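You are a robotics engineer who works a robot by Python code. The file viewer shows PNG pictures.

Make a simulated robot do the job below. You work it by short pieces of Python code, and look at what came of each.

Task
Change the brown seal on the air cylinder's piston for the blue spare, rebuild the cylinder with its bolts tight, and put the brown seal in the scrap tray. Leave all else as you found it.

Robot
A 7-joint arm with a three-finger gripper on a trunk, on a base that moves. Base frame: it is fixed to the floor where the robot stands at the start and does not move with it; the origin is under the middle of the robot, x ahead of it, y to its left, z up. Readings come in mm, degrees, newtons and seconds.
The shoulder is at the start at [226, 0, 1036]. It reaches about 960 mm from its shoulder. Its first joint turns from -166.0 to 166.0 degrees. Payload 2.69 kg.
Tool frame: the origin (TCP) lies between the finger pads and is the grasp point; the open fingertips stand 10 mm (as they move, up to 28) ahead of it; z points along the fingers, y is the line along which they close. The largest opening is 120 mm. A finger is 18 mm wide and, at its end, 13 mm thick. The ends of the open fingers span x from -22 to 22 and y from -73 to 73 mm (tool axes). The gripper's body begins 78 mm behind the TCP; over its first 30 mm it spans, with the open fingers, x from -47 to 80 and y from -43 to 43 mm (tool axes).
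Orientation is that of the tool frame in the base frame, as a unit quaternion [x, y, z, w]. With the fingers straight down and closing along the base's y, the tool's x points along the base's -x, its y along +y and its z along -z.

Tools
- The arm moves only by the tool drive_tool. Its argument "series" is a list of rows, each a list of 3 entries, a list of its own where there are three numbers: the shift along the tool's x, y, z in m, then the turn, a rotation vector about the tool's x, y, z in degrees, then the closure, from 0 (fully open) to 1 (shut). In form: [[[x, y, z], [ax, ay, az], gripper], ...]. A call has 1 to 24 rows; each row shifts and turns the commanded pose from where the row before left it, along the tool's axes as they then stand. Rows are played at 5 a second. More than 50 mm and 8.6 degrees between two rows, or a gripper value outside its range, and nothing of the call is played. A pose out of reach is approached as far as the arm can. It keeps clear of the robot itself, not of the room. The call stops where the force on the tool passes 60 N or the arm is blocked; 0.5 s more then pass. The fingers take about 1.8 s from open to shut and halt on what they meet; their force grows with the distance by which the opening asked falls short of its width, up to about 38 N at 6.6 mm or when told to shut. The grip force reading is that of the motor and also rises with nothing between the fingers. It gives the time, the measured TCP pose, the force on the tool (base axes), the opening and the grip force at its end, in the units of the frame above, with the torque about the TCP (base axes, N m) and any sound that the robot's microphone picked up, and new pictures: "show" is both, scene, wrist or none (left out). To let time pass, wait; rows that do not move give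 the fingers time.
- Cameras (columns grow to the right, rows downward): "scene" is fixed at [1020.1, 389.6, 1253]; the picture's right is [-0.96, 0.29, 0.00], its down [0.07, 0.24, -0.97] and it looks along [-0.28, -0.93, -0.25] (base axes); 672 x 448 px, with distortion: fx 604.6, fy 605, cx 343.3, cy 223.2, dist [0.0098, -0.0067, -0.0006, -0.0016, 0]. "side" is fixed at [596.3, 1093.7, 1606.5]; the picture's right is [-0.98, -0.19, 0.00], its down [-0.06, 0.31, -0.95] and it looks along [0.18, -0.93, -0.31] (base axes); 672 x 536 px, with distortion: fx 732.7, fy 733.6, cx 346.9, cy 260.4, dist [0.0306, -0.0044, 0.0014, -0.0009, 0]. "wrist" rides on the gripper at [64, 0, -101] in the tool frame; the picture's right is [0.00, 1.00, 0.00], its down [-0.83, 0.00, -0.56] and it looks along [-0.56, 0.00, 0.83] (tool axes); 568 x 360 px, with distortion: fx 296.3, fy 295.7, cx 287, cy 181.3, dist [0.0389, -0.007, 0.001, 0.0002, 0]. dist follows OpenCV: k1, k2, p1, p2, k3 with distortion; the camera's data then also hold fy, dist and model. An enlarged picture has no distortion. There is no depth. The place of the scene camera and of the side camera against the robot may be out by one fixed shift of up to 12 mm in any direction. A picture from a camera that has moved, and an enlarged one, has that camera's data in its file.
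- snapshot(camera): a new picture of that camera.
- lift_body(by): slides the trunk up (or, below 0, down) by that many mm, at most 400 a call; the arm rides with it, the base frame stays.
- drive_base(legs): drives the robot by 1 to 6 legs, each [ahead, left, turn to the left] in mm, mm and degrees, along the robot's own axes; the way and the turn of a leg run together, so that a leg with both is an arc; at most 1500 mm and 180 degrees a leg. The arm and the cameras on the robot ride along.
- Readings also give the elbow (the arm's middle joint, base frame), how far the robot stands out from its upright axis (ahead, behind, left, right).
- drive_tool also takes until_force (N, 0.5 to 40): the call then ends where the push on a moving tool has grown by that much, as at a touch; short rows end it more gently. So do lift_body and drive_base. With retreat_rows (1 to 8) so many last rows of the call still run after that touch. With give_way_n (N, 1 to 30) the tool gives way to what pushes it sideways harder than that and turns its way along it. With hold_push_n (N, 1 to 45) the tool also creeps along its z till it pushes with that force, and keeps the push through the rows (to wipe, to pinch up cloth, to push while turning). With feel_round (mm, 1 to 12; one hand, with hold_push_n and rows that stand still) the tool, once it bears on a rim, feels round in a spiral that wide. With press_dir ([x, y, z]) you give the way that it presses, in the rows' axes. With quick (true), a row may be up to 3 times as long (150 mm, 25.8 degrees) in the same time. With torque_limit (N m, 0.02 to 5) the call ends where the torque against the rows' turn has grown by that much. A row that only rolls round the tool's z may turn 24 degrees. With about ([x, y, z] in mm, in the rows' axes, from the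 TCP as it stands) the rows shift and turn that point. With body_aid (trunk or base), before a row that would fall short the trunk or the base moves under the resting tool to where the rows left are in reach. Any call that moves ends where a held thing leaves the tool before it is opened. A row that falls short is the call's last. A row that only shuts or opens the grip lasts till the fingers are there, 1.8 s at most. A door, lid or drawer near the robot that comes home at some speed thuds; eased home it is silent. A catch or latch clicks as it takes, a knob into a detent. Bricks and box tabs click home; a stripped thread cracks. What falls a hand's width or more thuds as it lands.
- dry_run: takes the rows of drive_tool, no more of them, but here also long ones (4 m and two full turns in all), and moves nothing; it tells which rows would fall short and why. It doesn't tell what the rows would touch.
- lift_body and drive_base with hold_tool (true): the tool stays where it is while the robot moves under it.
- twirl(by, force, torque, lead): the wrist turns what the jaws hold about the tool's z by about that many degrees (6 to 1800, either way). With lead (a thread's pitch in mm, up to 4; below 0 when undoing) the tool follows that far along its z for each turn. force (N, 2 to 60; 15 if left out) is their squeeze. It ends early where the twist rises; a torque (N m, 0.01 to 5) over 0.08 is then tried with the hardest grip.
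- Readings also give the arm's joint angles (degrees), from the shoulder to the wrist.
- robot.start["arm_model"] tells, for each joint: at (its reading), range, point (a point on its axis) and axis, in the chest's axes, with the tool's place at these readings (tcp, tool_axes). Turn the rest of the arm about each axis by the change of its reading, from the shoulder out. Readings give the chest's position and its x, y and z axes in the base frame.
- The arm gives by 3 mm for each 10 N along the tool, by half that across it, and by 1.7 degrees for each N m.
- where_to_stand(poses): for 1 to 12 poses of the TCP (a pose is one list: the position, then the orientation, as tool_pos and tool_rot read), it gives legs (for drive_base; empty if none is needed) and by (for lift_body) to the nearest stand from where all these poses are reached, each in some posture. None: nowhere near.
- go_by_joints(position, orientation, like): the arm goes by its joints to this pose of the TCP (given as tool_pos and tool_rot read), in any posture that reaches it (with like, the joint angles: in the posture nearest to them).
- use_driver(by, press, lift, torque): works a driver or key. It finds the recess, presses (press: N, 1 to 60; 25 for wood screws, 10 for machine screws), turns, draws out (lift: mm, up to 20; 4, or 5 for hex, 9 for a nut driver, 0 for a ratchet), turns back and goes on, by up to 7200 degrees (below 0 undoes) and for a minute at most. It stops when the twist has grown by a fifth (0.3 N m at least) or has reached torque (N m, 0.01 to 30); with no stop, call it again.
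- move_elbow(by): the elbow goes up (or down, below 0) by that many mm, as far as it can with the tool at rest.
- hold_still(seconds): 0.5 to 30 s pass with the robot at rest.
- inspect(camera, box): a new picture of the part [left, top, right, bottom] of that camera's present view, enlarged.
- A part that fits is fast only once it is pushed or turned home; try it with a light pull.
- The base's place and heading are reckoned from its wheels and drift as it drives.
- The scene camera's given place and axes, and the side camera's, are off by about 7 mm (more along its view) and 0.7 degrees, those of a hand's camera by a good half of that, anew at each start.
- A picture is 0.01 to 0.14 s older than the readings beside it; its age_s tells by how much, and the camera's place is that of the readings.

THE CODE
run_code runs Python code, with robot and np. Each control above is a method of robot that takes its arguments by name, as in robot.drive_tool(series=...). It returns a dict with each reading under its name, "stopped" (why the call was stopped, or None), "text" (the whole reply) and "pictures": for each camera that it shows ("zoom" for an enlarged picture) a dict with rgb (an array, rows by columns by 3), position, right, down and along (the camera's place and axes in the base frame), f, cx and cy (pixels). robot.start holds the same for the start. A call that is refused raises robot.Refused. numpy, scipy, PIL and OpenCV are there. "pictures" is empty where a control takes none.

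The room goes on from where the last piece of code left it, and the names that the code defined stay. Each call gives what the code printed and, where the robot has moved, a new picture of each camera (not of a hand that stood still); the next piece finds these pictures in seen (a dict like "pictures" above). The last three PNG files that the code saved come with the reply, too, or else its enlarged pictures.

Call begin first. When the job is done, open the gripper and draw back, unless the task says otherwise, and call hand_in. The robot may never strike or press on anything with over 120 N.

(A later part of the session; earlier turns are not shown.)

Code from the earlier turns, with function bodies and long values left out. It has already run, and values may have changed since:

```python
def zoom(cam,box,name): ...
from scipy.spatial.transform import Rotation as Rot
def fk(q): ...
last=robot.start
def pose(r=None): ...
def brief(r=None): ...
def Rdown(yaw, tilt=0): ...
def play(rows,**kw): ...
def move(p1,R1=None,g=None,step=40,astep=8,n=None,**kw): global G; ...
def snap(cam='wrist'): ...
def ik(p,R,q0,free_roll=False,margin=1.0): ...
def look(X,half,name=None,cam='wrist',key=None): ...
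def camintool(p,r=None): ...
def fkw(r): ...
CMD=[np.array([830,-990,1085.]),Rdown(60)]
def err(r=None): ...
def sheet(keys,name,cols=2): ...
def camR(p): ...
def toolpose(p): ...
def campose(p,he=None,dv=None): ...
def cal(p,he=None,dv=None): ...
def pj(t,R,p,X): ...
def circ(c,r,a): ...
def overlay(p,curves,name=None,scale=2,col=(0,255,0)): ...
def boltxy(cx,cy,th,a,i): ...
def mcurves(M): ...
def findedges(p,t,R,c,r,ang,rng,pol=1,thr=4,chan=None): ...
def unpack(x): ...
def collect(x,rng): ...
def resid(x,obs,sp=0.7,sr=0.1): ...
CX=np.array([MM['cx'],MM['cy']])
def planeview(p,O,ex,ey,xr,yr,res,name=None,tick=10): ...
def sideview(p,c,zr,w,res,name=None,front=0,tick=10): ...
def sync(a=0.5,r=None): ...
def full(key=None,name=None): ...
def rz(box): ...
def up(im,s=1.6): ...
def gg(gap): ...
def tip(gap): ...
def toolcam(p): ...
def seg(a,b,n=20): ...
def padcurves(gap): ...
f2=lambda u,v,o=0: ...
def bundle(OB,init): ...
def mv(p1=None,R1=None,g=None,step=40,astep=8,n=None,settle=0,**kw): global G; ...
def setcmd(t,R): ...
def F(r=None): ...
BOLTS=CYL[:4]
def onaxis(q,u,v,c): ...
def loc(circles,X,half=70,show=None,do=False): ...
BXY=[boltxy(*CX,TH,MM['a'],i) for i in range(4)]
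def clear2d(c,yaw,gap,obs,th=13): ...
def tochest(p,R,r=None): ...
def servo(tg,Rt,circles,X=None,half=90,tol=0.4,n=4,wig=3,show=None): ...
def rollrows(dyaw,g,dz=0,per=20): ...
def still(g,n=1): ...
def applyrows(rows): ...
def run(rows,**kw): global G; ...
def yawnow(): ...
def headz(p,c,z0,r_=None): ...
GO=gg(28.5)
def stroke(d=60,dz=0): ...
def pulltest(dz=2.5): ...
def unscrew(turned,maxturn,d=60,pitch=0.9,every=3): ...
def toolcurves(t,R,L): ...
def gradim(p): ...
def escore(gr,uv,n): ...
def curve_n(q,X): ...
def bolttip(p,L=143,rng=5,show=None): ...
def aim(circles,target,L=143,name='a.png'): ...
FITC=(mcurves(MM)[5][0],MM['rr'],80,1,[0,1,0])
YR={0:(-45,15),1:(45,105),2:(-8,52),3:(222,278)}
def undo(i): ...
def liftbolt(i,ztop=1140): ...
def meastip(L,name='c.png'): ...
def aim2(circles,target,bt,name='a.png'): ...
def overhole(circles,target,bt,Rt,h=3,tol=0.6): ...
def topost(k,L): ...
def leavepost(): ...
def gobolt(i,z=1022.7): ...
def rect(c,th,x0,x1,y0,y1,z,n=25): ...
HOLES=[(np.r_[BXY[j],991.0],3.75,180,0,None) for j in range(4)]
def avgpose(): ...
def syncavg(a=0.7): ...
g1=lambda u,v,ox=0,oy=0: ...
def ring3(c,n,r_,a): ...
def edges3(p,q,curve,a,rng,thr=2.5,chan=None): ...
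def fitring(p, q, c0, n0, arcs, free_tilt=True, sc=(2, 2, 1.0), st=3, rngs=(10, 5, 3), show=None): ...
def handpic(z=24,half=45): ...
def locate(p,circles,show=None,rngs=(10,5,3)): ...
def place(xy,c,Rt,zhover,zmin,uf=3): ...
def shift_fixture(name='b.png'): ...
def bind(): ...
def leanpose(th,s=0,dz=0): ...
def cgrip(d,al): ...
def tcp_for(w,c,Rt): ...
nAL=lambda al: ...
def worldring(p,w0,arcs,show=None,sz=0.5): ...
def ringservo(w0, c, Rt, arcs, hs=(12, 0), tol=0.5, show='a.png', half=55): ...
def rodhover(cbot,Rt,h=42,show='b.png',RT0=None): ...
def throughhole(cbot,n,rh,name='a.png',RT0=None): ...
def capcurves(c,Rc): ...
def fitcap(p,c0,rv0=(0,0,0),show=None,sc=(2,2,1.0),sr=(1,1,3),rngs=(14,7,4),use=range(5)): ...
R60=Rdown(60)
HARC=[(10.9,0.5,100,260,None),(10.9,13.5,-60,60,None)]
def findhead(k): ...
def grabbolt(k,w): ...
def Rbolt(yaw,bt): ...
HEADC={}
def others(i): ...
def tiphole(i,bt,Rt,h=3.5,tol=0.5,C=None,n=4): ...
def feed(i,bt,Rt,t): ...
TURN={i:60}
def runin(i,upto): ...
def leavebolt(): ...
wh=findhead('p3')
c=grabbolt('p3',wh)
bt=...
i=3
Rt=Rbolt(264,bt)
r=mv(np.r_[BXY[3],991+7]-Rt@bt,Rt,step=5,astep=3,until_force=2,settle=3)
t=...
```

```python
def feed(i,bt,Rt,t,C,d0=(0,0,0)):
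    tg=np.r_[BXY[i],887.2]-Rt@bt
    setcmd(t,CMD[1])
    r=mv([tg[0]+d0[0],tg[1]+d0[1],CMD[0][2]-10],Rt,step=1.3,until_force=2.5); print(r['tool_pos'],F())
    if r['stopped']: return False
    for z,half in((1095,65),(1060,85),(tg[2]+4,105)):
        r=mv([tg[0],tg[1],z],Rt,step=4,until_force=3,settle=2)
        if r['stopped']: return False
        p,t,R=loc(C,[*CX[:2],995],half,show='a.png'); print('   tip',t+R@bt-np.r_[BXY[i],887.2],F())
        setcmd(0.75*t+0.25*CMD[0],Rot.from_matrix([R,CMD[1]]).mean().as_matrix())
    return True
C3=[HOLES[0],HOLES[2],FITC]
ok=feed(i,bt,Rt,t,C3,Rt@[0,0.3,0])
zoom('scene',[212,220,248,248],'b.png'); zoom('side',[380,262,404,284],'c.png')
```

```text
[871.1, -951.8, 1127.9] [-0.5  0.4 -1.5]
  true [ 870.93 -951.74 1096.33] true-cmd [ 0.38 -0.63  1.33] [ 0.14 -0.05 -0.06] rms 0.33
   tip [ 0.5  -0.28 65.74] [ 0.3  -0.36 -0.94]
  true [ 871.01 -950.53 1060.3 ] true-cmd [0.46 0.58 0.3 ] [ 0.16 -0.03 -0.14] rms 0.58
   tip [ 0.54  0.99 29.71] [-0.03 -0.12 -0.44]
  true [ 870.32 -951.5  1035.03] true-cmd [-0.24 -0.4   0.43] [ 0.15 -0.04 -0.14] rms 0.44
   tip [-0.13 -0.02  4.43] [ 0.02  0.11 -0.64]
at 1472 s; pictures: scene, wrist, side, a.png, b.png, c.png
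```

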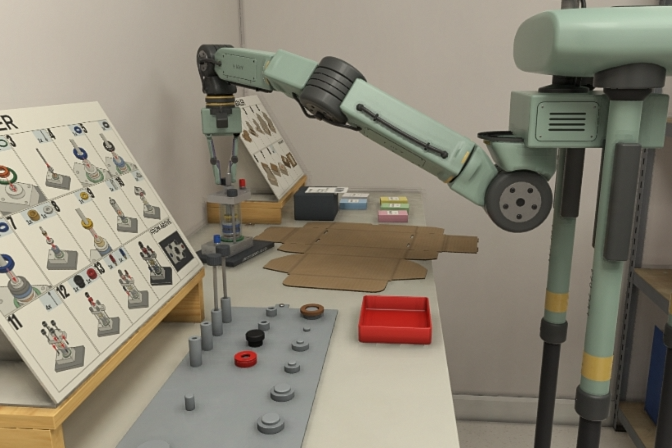

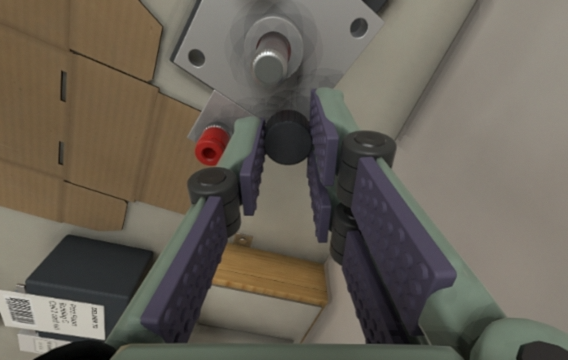

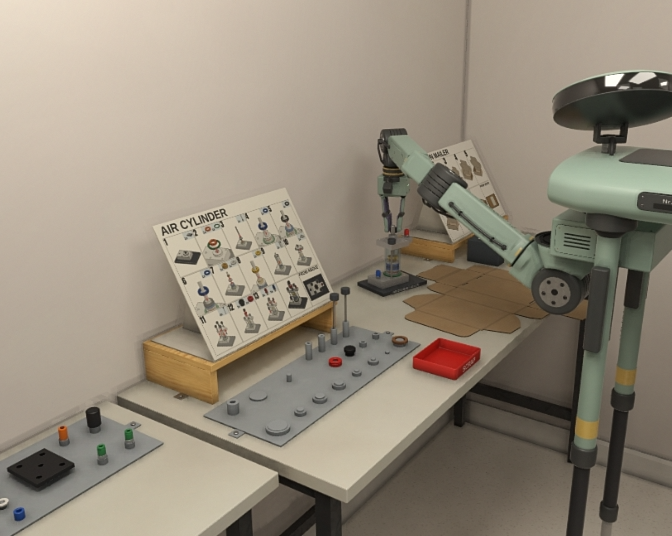

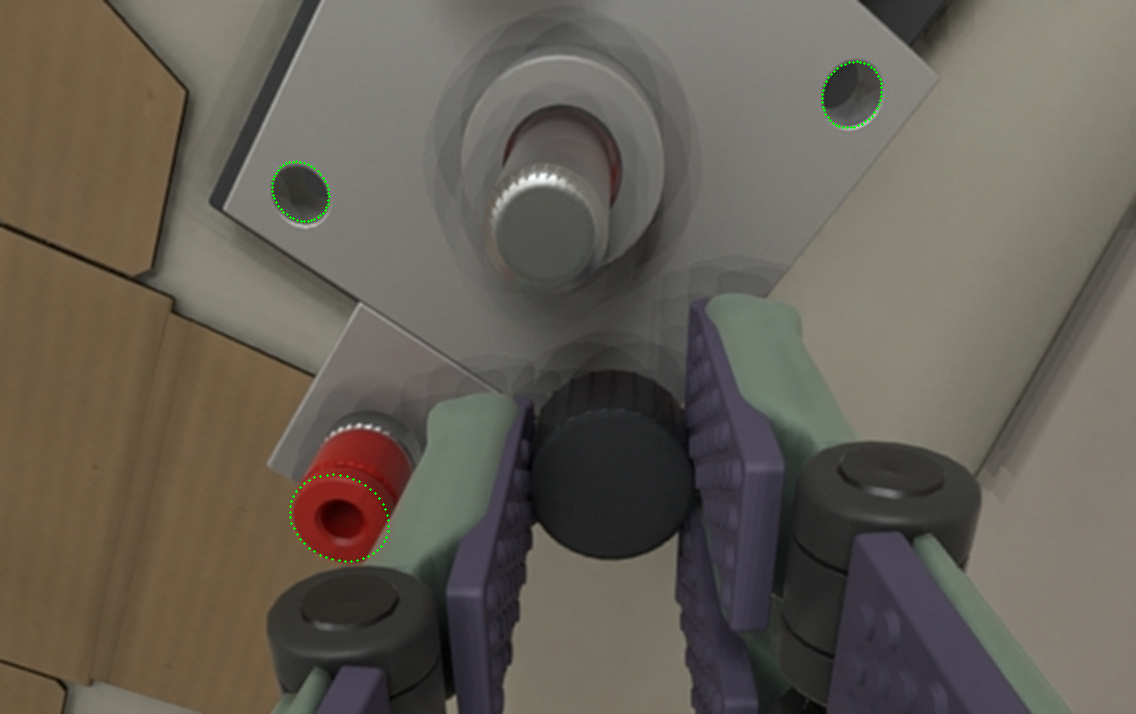

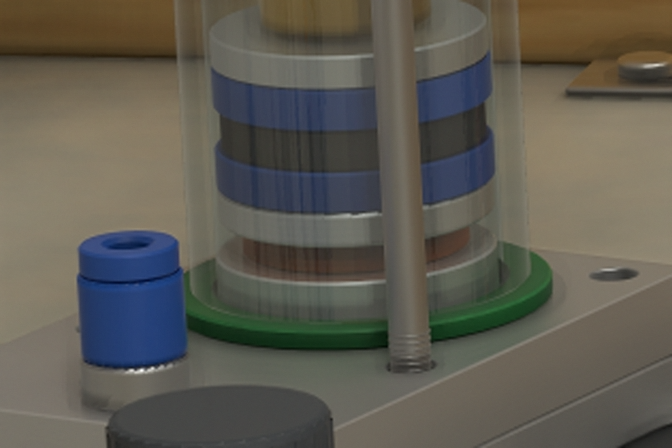

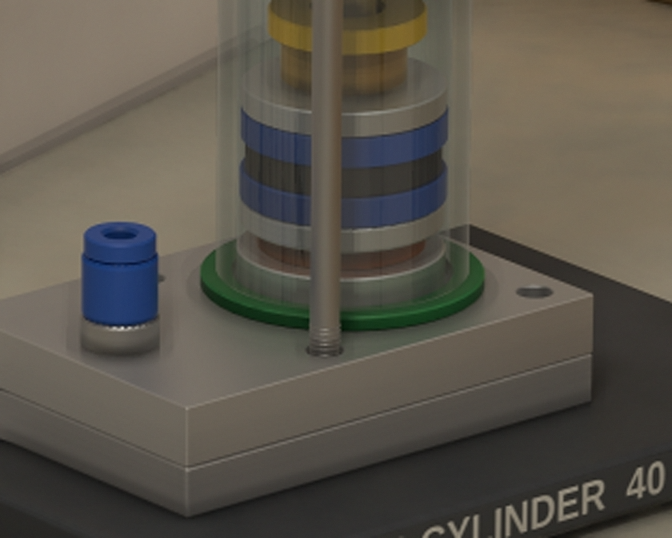

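```python
def startbolt(i,C,y0):
    r=mv(CMD[0]+[0,0,-13],step=1.2,until_force=3); print(r['tool_pos'],F(),r['finger_gap'])
    p,t,R=loc(C,[*CX[:2],995],105,show='a.png')
    if t[2]-c[2]>1010.2: print('not in'); return False
    setcmd(t,R)
    r=mv([*BXY[i],t[2]-1.0],Rdown(y0),settle=3); print(r['tool_pos'],F(),r['ft_torque'],r['finger_gap'])
    d0=y0-YR[i][0]; d=YR[i][1]-YR[i][0]
    r=run(rollrows(-d0,1.0,-0.2,per=10)+still(1.0,2),torque_limit=0.25); print(r['tool_pos'],F(),r['ft_torque'],r['finger_gap'],yawnow())
    TURN[i]=d0
    if r['stopped']: return False
    for k in range(3):
        r=stroke(-d,-0.8*d/360); TURN[i]+=d; print(TURN[i],r['tool_pos'],F(),r['ft_torque'],r['finger_gap'])
        if r['stopped']: return False
    f=pulltest(); print('pull',f,last['tool_pos'])
    return f[2]<-2.5
ok=startbolt(i,C3,264); print(ok)
```

```text
STOP: stopped in row 10: the force on the tool changed by as much as was asked; the commanded pose now lies on the row's line, as far along as the tool got
[870.1, -951.5, 1025.5] [ 0.2 -0.3 -0.1] 20.4
  true [ 870.2  -952.14 1025.31] true-cmd [-0.18 -0.73 -0.19] [-0.01 -0.06 -0.08] rms 0.5
[870.1, -951.5, 1025.5] [-0.36 -2.78  1.88] [0.0, 0.0, 0.01] 20.4
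[870.0, -951.2, 1025.4] [-0.36 -3.71  1.58] [0.06, -0.01, 0.01] 20.4 -136.0
90 [871.3, -950.0, 1025.3] [ 3.25 -1.97 -0.19] [-0.01, -0.05, 0.0] 21.1
140 [871.0, -950.1, 1025.0] [ 2.26 -0.79  0.69] [0.03, -0.06, 0.04] 21.1
190 [871.4, -950.4, 1024.8] [ 3.42 -2.    1.03] [0.01, 0.02, 0.03] 21.1
pull [ 2.33 -0.57 -6.04] [871.4, -950.4, 1024.8]
True
at 1490 s; pictures: scene, wrist, side, a.png
```

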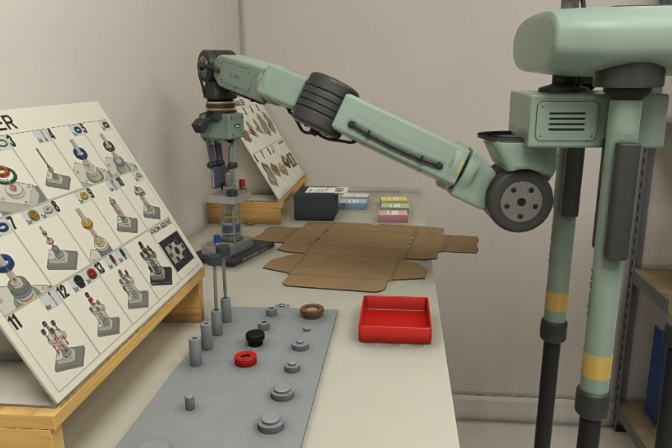

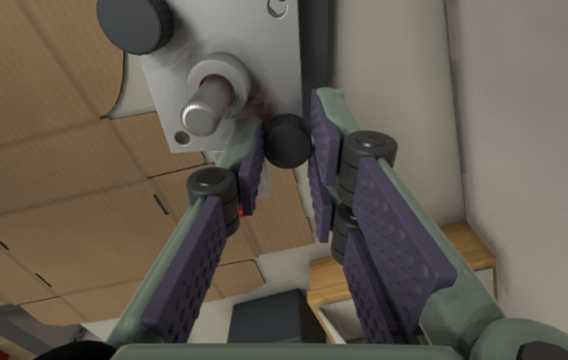

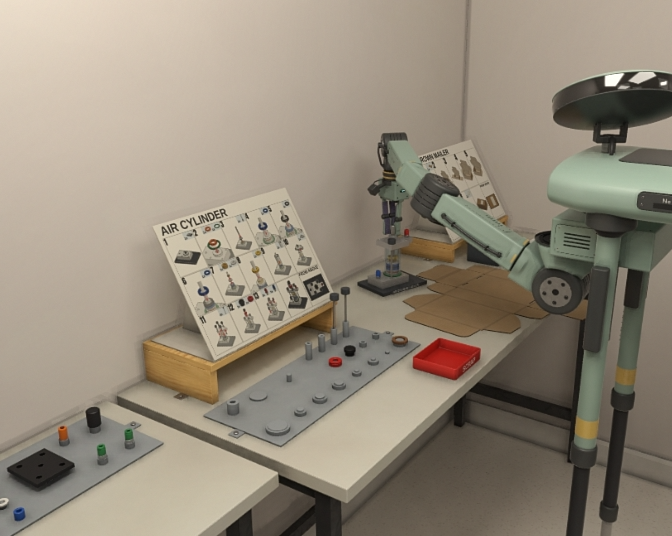

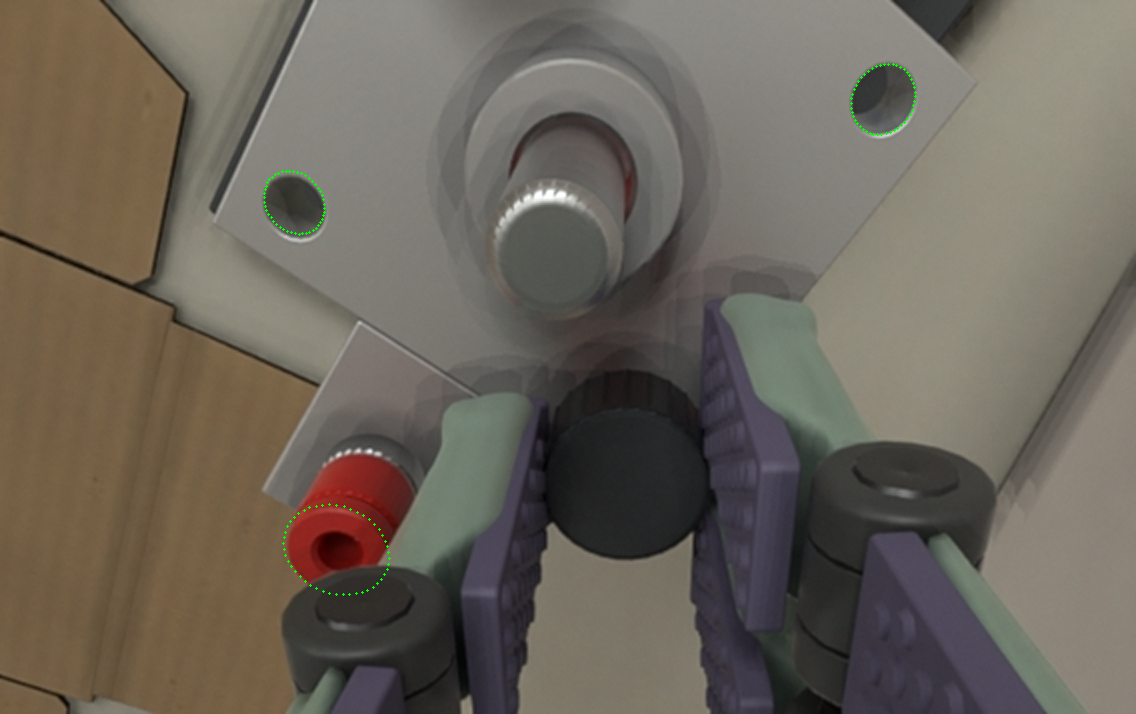

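```python
def centre(i,zt=None,n=3,tol=0.5):
    run(still(GO,3))
    ztop=zt if zt else max(1004.8,1008.7-TURN[i]/360)
    for k in range(n+1):
        p=handpic(22,42); t,R=toolpose(p); zc=t[2]-ztop
        cc_,_=fitring(p,toolcam(p),[0,0,zc],[0,0,1],HARC,free_tilt=False,sc=(2,2,0.25),show='b.png',rngs=(24,10,4))
        if np.hypot(*cc_[:2])<tol or k==n: break
        d=R@[cc_[0],cc_[1],0]; g=0.8
        setcmd(np.r_[BXY[i]-g*d[:2],CMD[0][2]],CMD[1]); z=CMD[0][2]
        mv([*BXY[i],z+2]); mv([*BXY[i],z],settle=3)
    return cc_
centre(i)
r=stroke(-50,-0.1); TURN[i]+=50; print(F(),r['ft_torque'])
if np.hypot(*F()[:2])<2.5:
    runin(i,1090); leavebolt()
    zoom('scene',[205,175,255,210],'c.png')
```

```text
ring c [-0.66  0.76 15.79] tilt [ 0. -0.] rms 0.41
  ring c [-0.03  0.29 15.95] tilt [0. 0.] rms 0.36
[ 0.12 -0.39 -0.17] [0.04, 0.01, 0.02]
1090 [871.8, -950.7, 1024.0] [0.24 0.08 0.14] [0.0, 0.05, -0.02] 20.7
at 1561 s; pictures: scene, wrist, side, b.png, c.png
```

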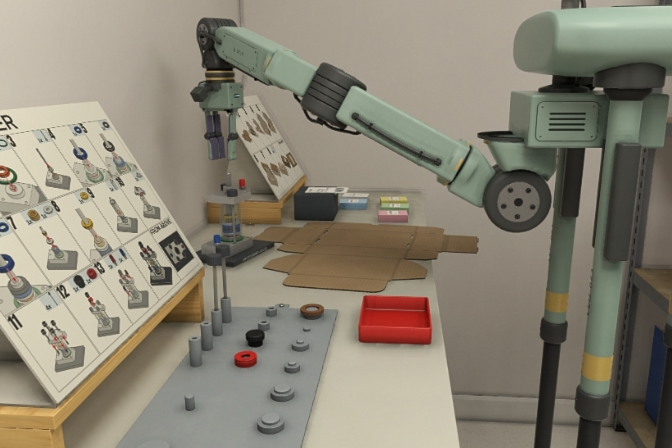

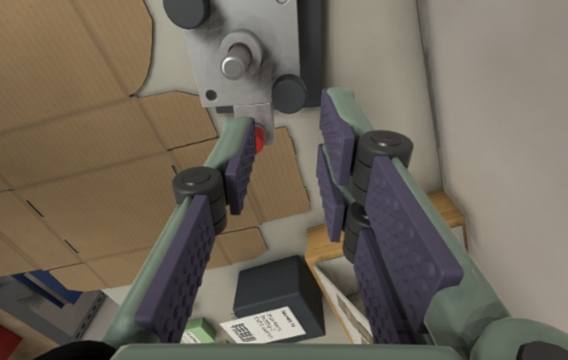

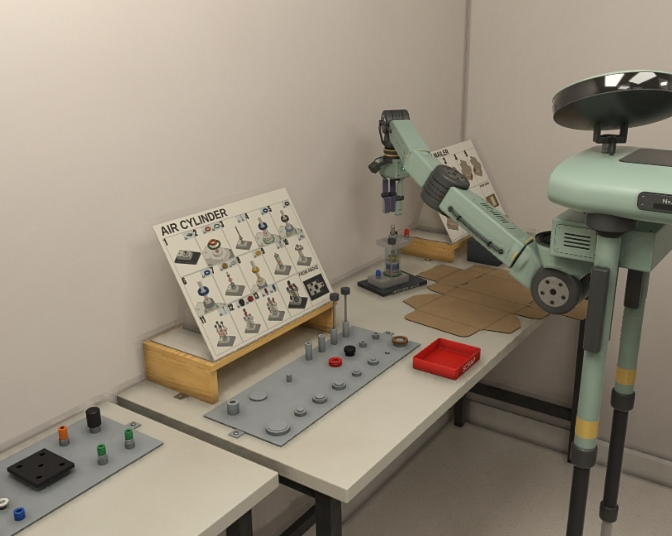

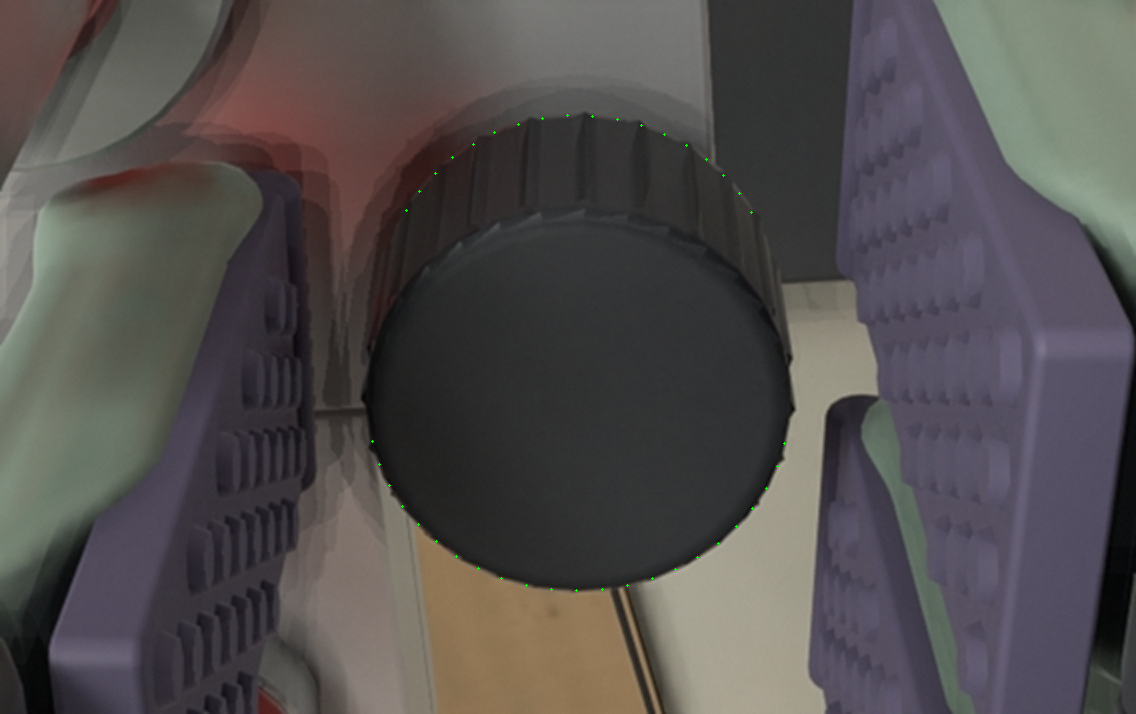

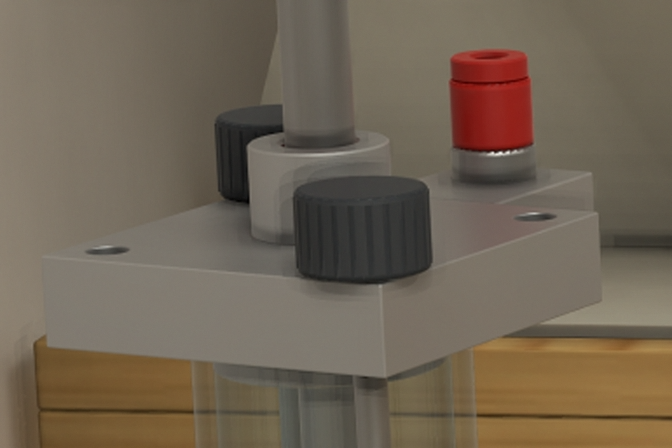

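```python
HEADC[3]=(np.r_[BXY[3],1005.8],BOLTS[3][1],80,1,None)
mv([835,-880,1088],Rdown(200)); mv([820,-760,1085],Rdown(130),g=gg(36)); mv([880,-560,1080],R60)
wh=findhead('p2')
c=grabbolt('p2',wh)
if c is not None:
    mv([850,-700,1140],Rdown(45),settle=3); bt=meastip(126+c[2])
    i=0; Rt=Rbolt(15,bt)
    mv([905,-830,1143],Rt,step=20); r=mv([912,-865,1143],Rt,step=10,settle=2); brief()
```

```text
ring c [ 2.32 -0.21 54.69] tilt [0. 0.] rms 0.44
head [ 948.22 -481.27  981.8 ] [-1.56 -1.5   0.8 ]
  ring c [ 0.4  -0.67 17.38] tilt [-0.  0.] rms 0.49
  ring c [-0.35  0.5  17.06] tilt [-0.  0.] rms 0.56
  ring c [-0.63 -0.5  17.2 ] tilt [-0.  0.] rms 0.59
  ring c [ 0.5   0.29 16.62] tilt [-0.  0.] rms 0.52
gap 21.2 [0.1  0.29 0.03]
[-0.2  0.4 -1.3]
  tip [ -3.8   -0.1  142.62]
t 1588.8 pos [913.9, -864.2, 1143.1] z [-0.031, -0.006, -0.999] F [0.7, -0.1, -0.2] T [0.02, 0.0, 0.03] gap 21.2 gf 37.9 stop None
   q [-7.5, 119.8, 87.4, 36.2, 71.2, 115.9, 106.7] elbow [719.8, -611.1, 1218.4] trunk [-613.0, 0.0]
   >> mean force: [0.13, 0.03, -1.14]
   >> joints allow a turn about the tool's z of: [60.0, -280.0]
at 1589 s; pictures: scene, wrist, side, b.png, c.png
```

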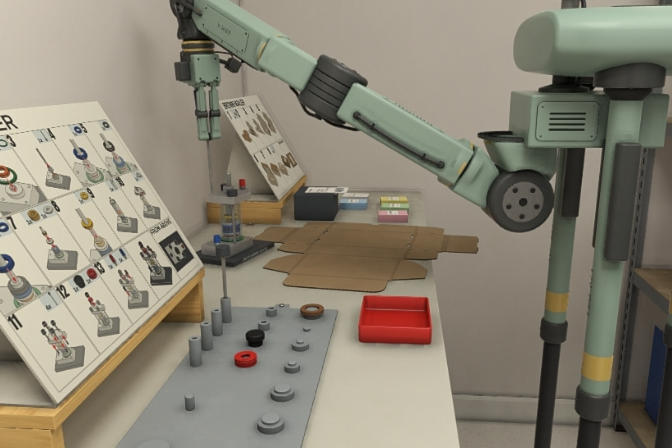

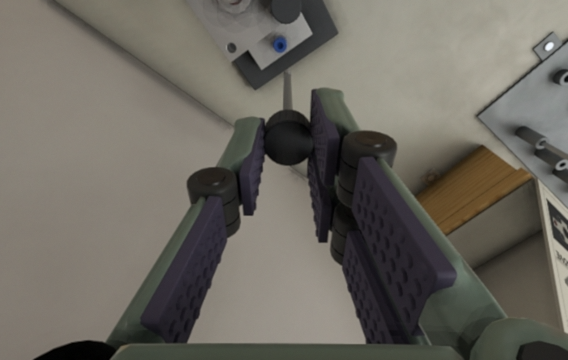

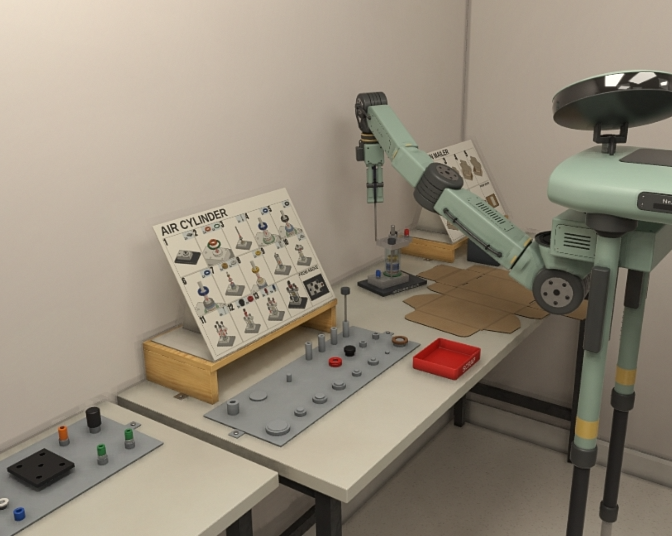

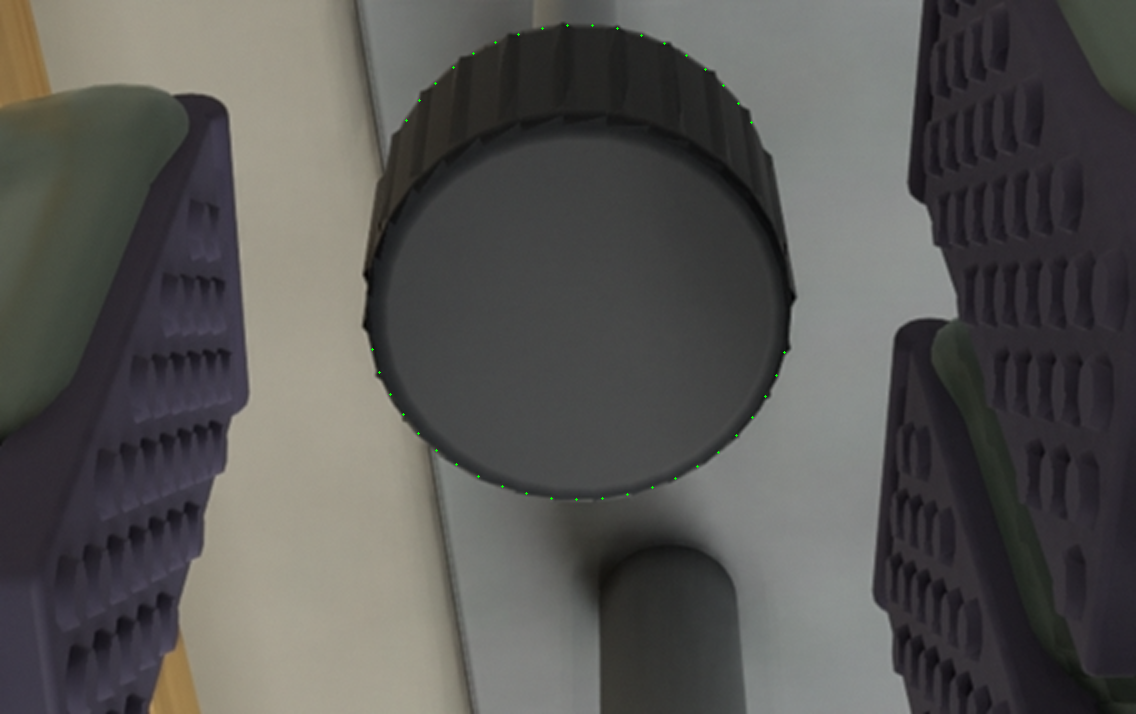

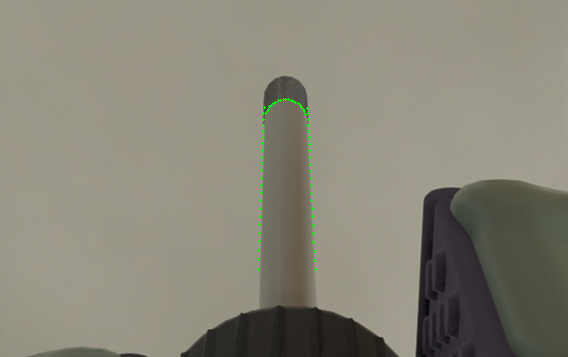

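```python
def meastip2(L,name='c.png'):
    p=look(CMD[0]+CMD[1]@[0,0,L-15],31); q=toolcam(p); gr=gradim(p); rs=2.9
    b,cv=bolttip(p,L); y=b[1]
    arc=lambda x:circ([x,y,L-0.7],rs,np.radians(np.linspace(-70,70,21)))
    xs=np.arange(-6,6,0.05); sc=np.array([escore(gr,*curve_n(q,arc(x))) for x in xs])
    pk=[k for k in range(1,len(xs)-1) if sc[k]>=sc[k-1] and sc[k]>sc[k+1] and sc[k]>0.6*sc.max()]
    print([(round(xs[k],2),round(sc[k],1)) for k in pk]); x=xs[pk[-1]]
    overlay(q,cv[:2]+[arc(x)],name,scale=1); return np.array([x,y,L])
def meashead(z):
    p=handpic(22,42); hc,_=fitring(p,toolcam(p),[0,0,z],[0,0,1],[(10.9,0.5,125,235,None),(10.9,13.5,-55,55,None)],free_tilt=False,sc=(3,2,0.6),show='b.png',rngs=(40,14,4)); return hc
mv([905,-830,1143],Rdown(15),step=20,settle=2)
hc=meashead(c[2]); bt=meastip2(126+c[2]); print(hc,bt)
```

```text
ring c [ 0.86  0.23 15.2 ] tilt [0. 0.] rms 0.44
[(np.float64(-0.65), np.float64(12.0))]
[ 0.86  0.23 15.2 ] [ -0.65  -0.15 142.62]
at 1590 s; pictures: scene, wrist, side, b.png, c.png
```

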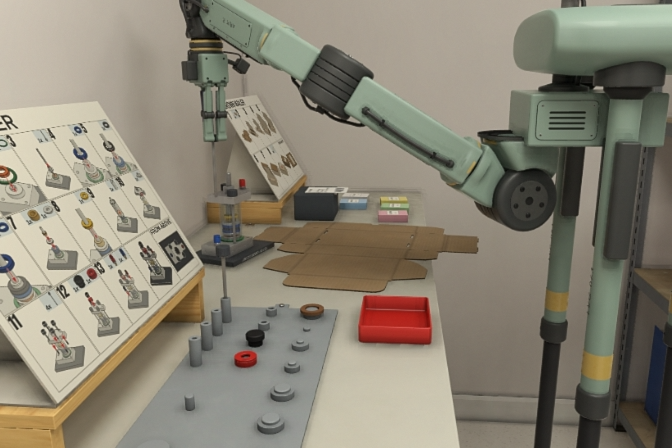

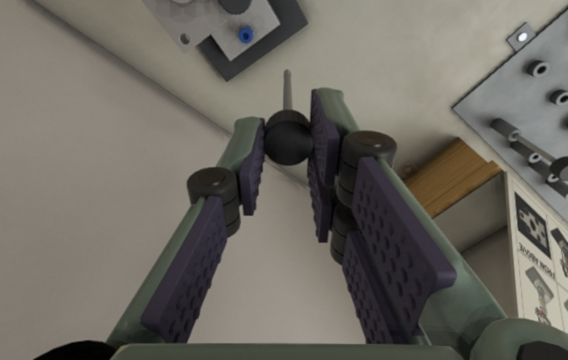

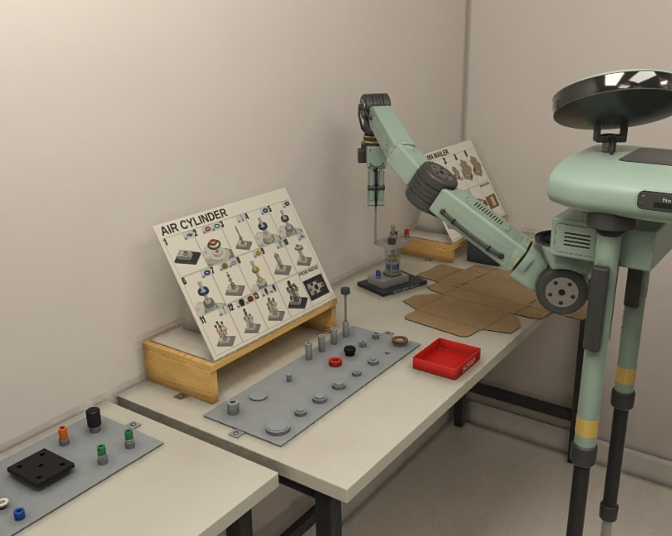

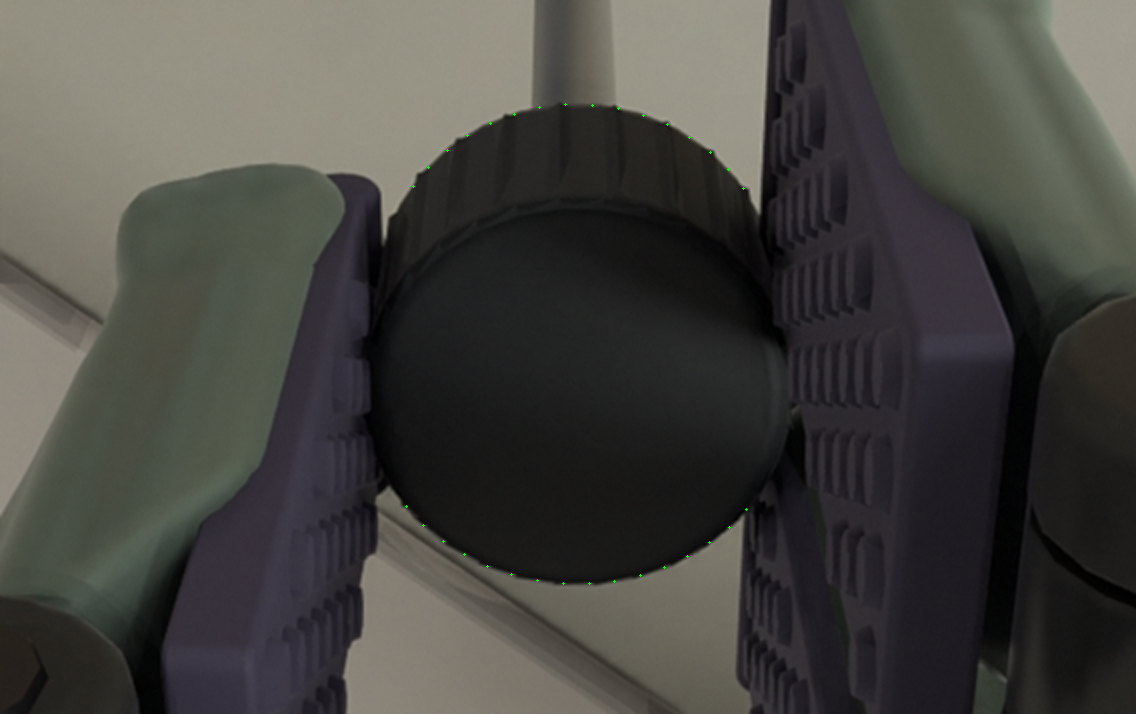

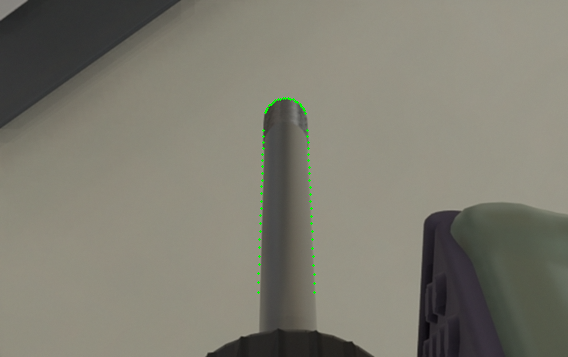

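```python
Rt=Rbolt(15,bt)
mv([912,-865,1143],Rt,step=10)
r=mv(np.r_[BXY[0],991+7.5]-Rt@bt,Rt,step=5,until_force=2,settle=3); brief(); print(err())
C0=[HEADC[1],HEADC[3],HOLES[2]]
if not r['stopped']:
    t,R,off=tiphole(i,bt,Rt,tol=0.7,n=3,C=C0)
```

```text
t 1593.8 pos [906.2, -912.1, 1140.2] z [-0.009, 0.005, -1.0] F [0.8, -0.5, -0.8] T [0.01, -0.04, 0.0] gap 21.2 gf 37.1 stop None
   q [11.6, 120.1, 110.5, 11.3, 63.6, 116.0, 117.2] elbow [671.0, -699.4, 1208.8] trunk [-613.0, 0.0]
   >> mean force: [0.27, 0.24, -0.47]
   >> joints allow a turn about the tool's z of: [50.0, -290.0]
(array([ 1.48,  0.37, -0.92]), array([0.29, 0.18, 0.29]))
  tip-hole [0.11 0.94 7.06] rms 0.38 true-cmd [ 0.68  0.5  -0.44]
  tip-hole [ 0.46 -0.02  3.67] rms 0.39 true-cmd [ 0.22 -0.22  0.17]
at 1596 s; pictures: scene, wrist, side, a.png, b.png
```

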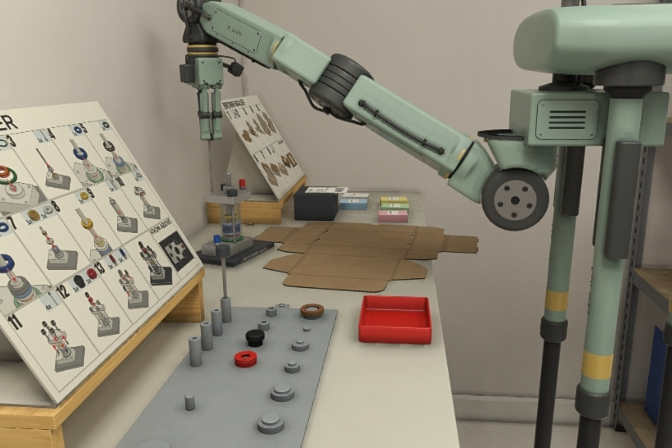

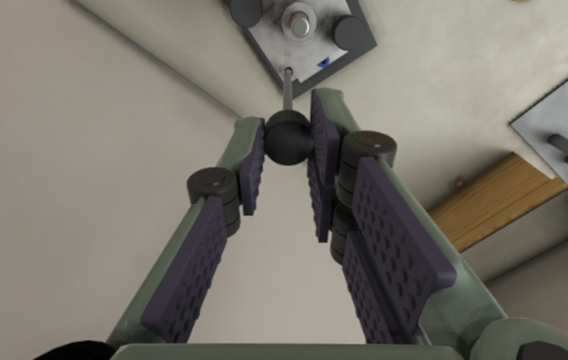

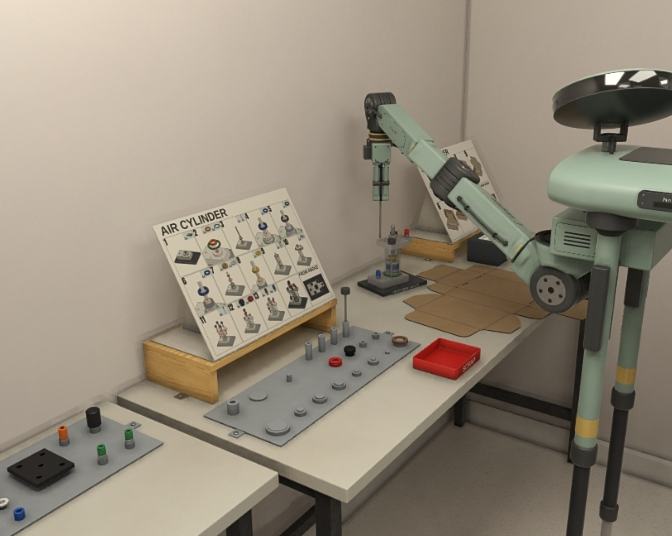

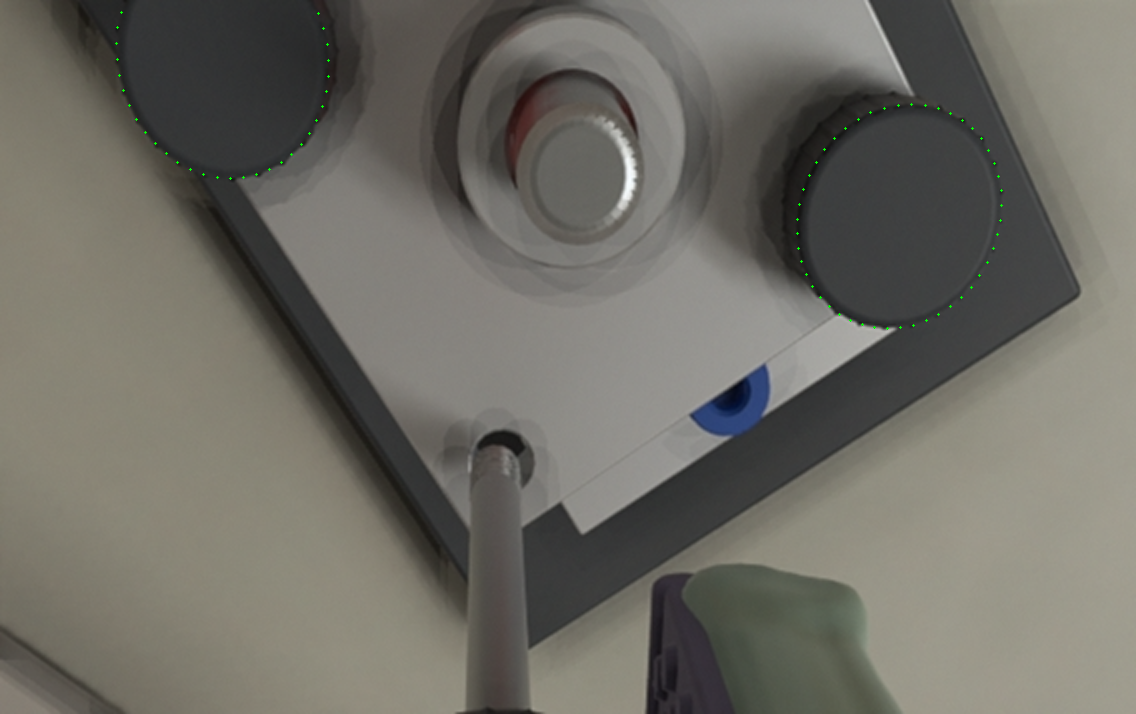

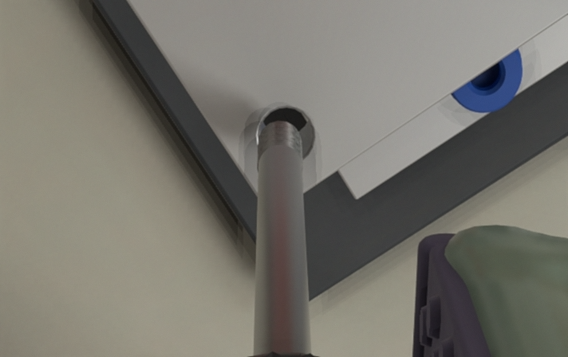

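```python
setcmd(t,CMD[1]); 
r=mv(CMD[0]+Rt@[0,1.0,0]+[0,0,-1.2],Rt,settle=3)
p2=look(np.r_[BXY[0],991],31,'b.png')
p=look([*CX[:2],995],55); t,R,e=locate(p,C0,rngs=(14,7,3)); print(t+R@bt-np.r_[BXY[0],991])
ok=feed(i,bt,Rt,t,C0,Rt@[0,0.7,0]); print(ok)
zoom('side',[372,258,396,282],'c.png')
```

```text
[-0.55  0.95  3.58]
[905.3, -913.0, 1128.1] [-0.2 -0.2 -0.6]
  true [ 905.51 -912.86 1094.66] true-cmd [ 0.79 -0.4  -0.34] [ 0.02 -0.08 -0.11] rms 0.36
   tip [ 0.99 -0.35 64.84] [ 0.26 -0.18 -0.7 ]
  true [ 905.89 -912.97 1060.3 ] true-cmd [ 1.17 -0.5   0.3 ] [ 0.05 -0.07 -0.09] rms 0.26
   tip [ 1.35 -0.38 30.48] [-0.27  0.26 -0.91]
  true [ 905.   -912.58 1032.94] true-cmd [ 0.28 -0.11 -0.87] [-0.01 -0.05 -0.11] rms 0.33
   tip [ 0.41 -0.13  3.13] [ 0.07  0.11 -0.64]
True
at 1605 s; pictures: scene, wrist, side, b.png, a.png, c.png
```

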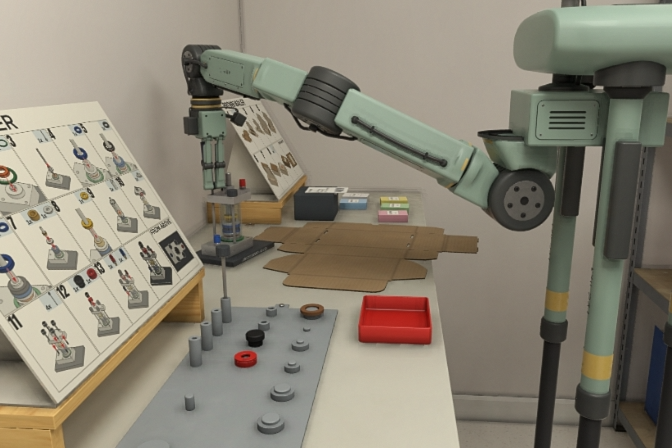

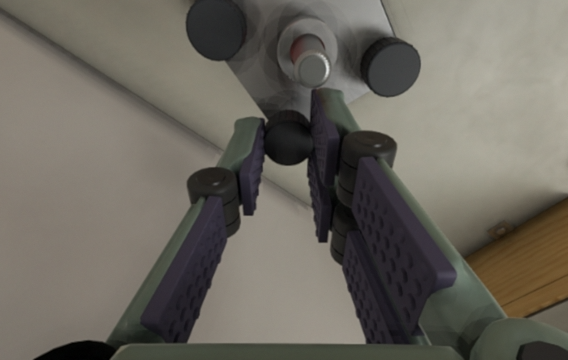

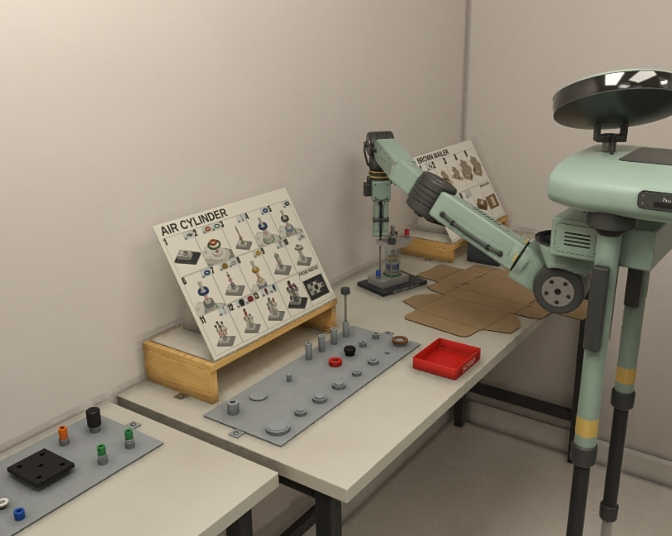

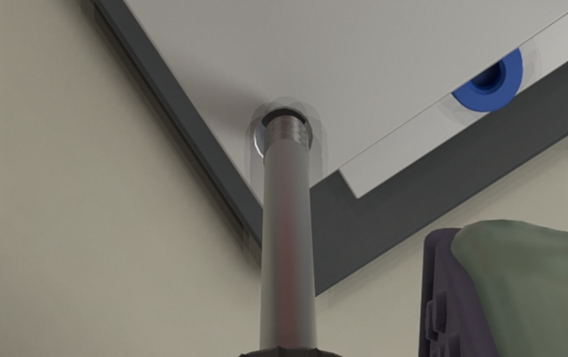

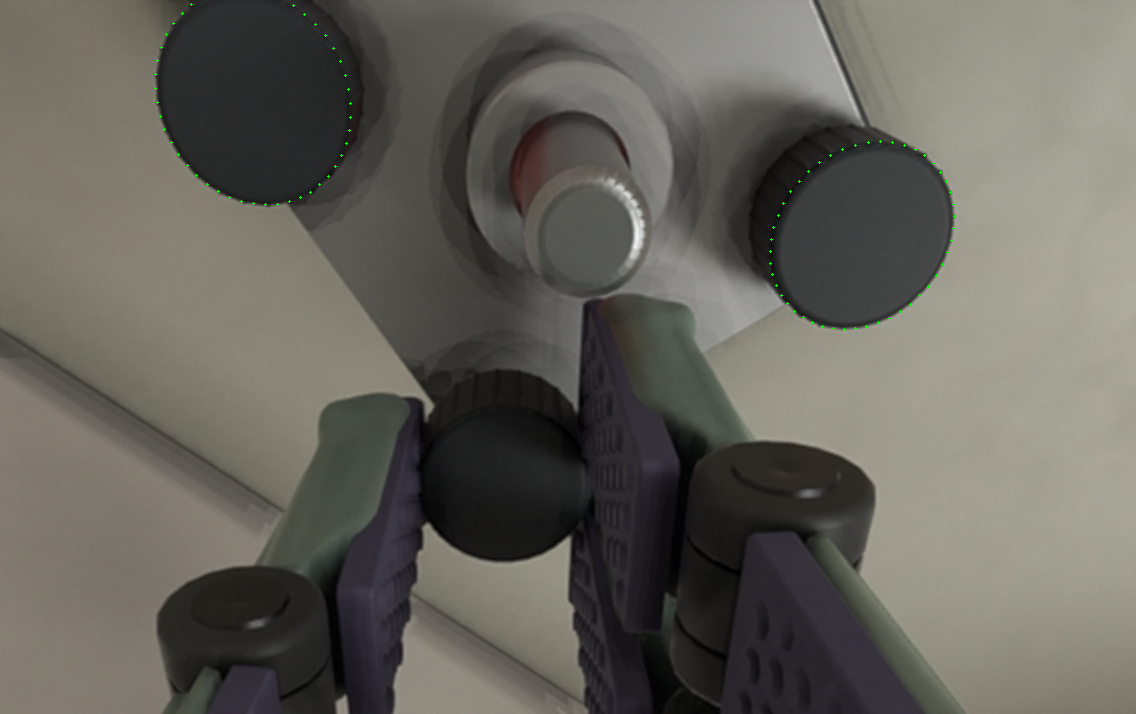

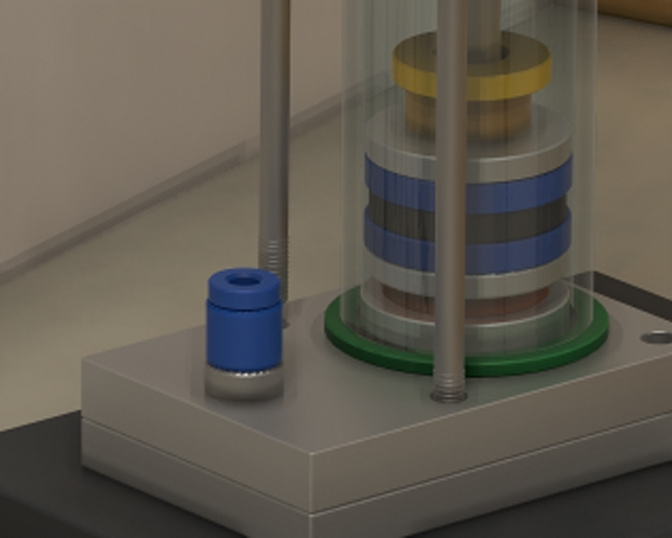

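```python
setcmd(CMD[0],CMD[1]); CMD[0][:2]-=0  # keep
ok=startbolt(i,C0,15); print(ok)
if ok:
    centre(i)
    r=stroke(-60,-0.1); TURN[i]+=60; print(F(),r['ft_torque'])
    if np.hypot(*F()[:2])<2.5:
        runin(i,1090); leavebolt()
zoom('scene',[200,175,255,210],'c.png')
```

```text
STOP: stopped in row 10: the force on the tool changed by as much as was asked; the commanded pose now lies on the row's line, as far along as the tool got
[907.2, -912.8, 1024.3] [ 3.4 -0.5 -3.3] 21.2
  true [ 905.65 -912.34 1023.91] true-cmd [ 0.72  0.21 -0.39] [-0.02 -0.24 -0.07] rms 0.31
[905.2, -912.6, 1025.6] [ 4.42  0.18 -0.73] [-0.01, -0.11, -0.02] 21.2
[904.8, -913.1, 1025.5] [ 2.67  0.14 -0.49] [0.03, -0.13, -0.02] 21.2 -45.0
120 [903.3, -911.5, 1025.1] [0.28 3.34 0.01] [0.09, 0.04, 0.01] 21.2
180 [903.1, -911.3, 1025.1] [-0.3   3.24  0.64] [0.08, 0.1, 0.02] 21.2
240 [903.2, -911.4, 1025.2] [ 0.14  3.5  -0.08] [0.04, -0.03, 0.01] 21.2
pull [-0.84  5.39 -5.69] [903.1, -911.4, 1025.2]
True
  ring c [-1.68  0.4  19.32] tilt [-0.  0.] rms 0.4
  ring c [ 0.47  1.07 16.12] tilt [-0.  0.] rms 0.41
  ring c [-0.09  0.18 16.26] tilt [-0.  0.] rms 0.41
[-0.22  0.44 -0.72] [0.01, -0.02, 0.01]
1080 [904.2, -912.0, 1025.4] [-0.05  0.05  0.15] [-0.03, 0.01, -0.01] 20.8
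at 1680 s; pictures: scene, wrist, side, a.png, b.png, c.png
```

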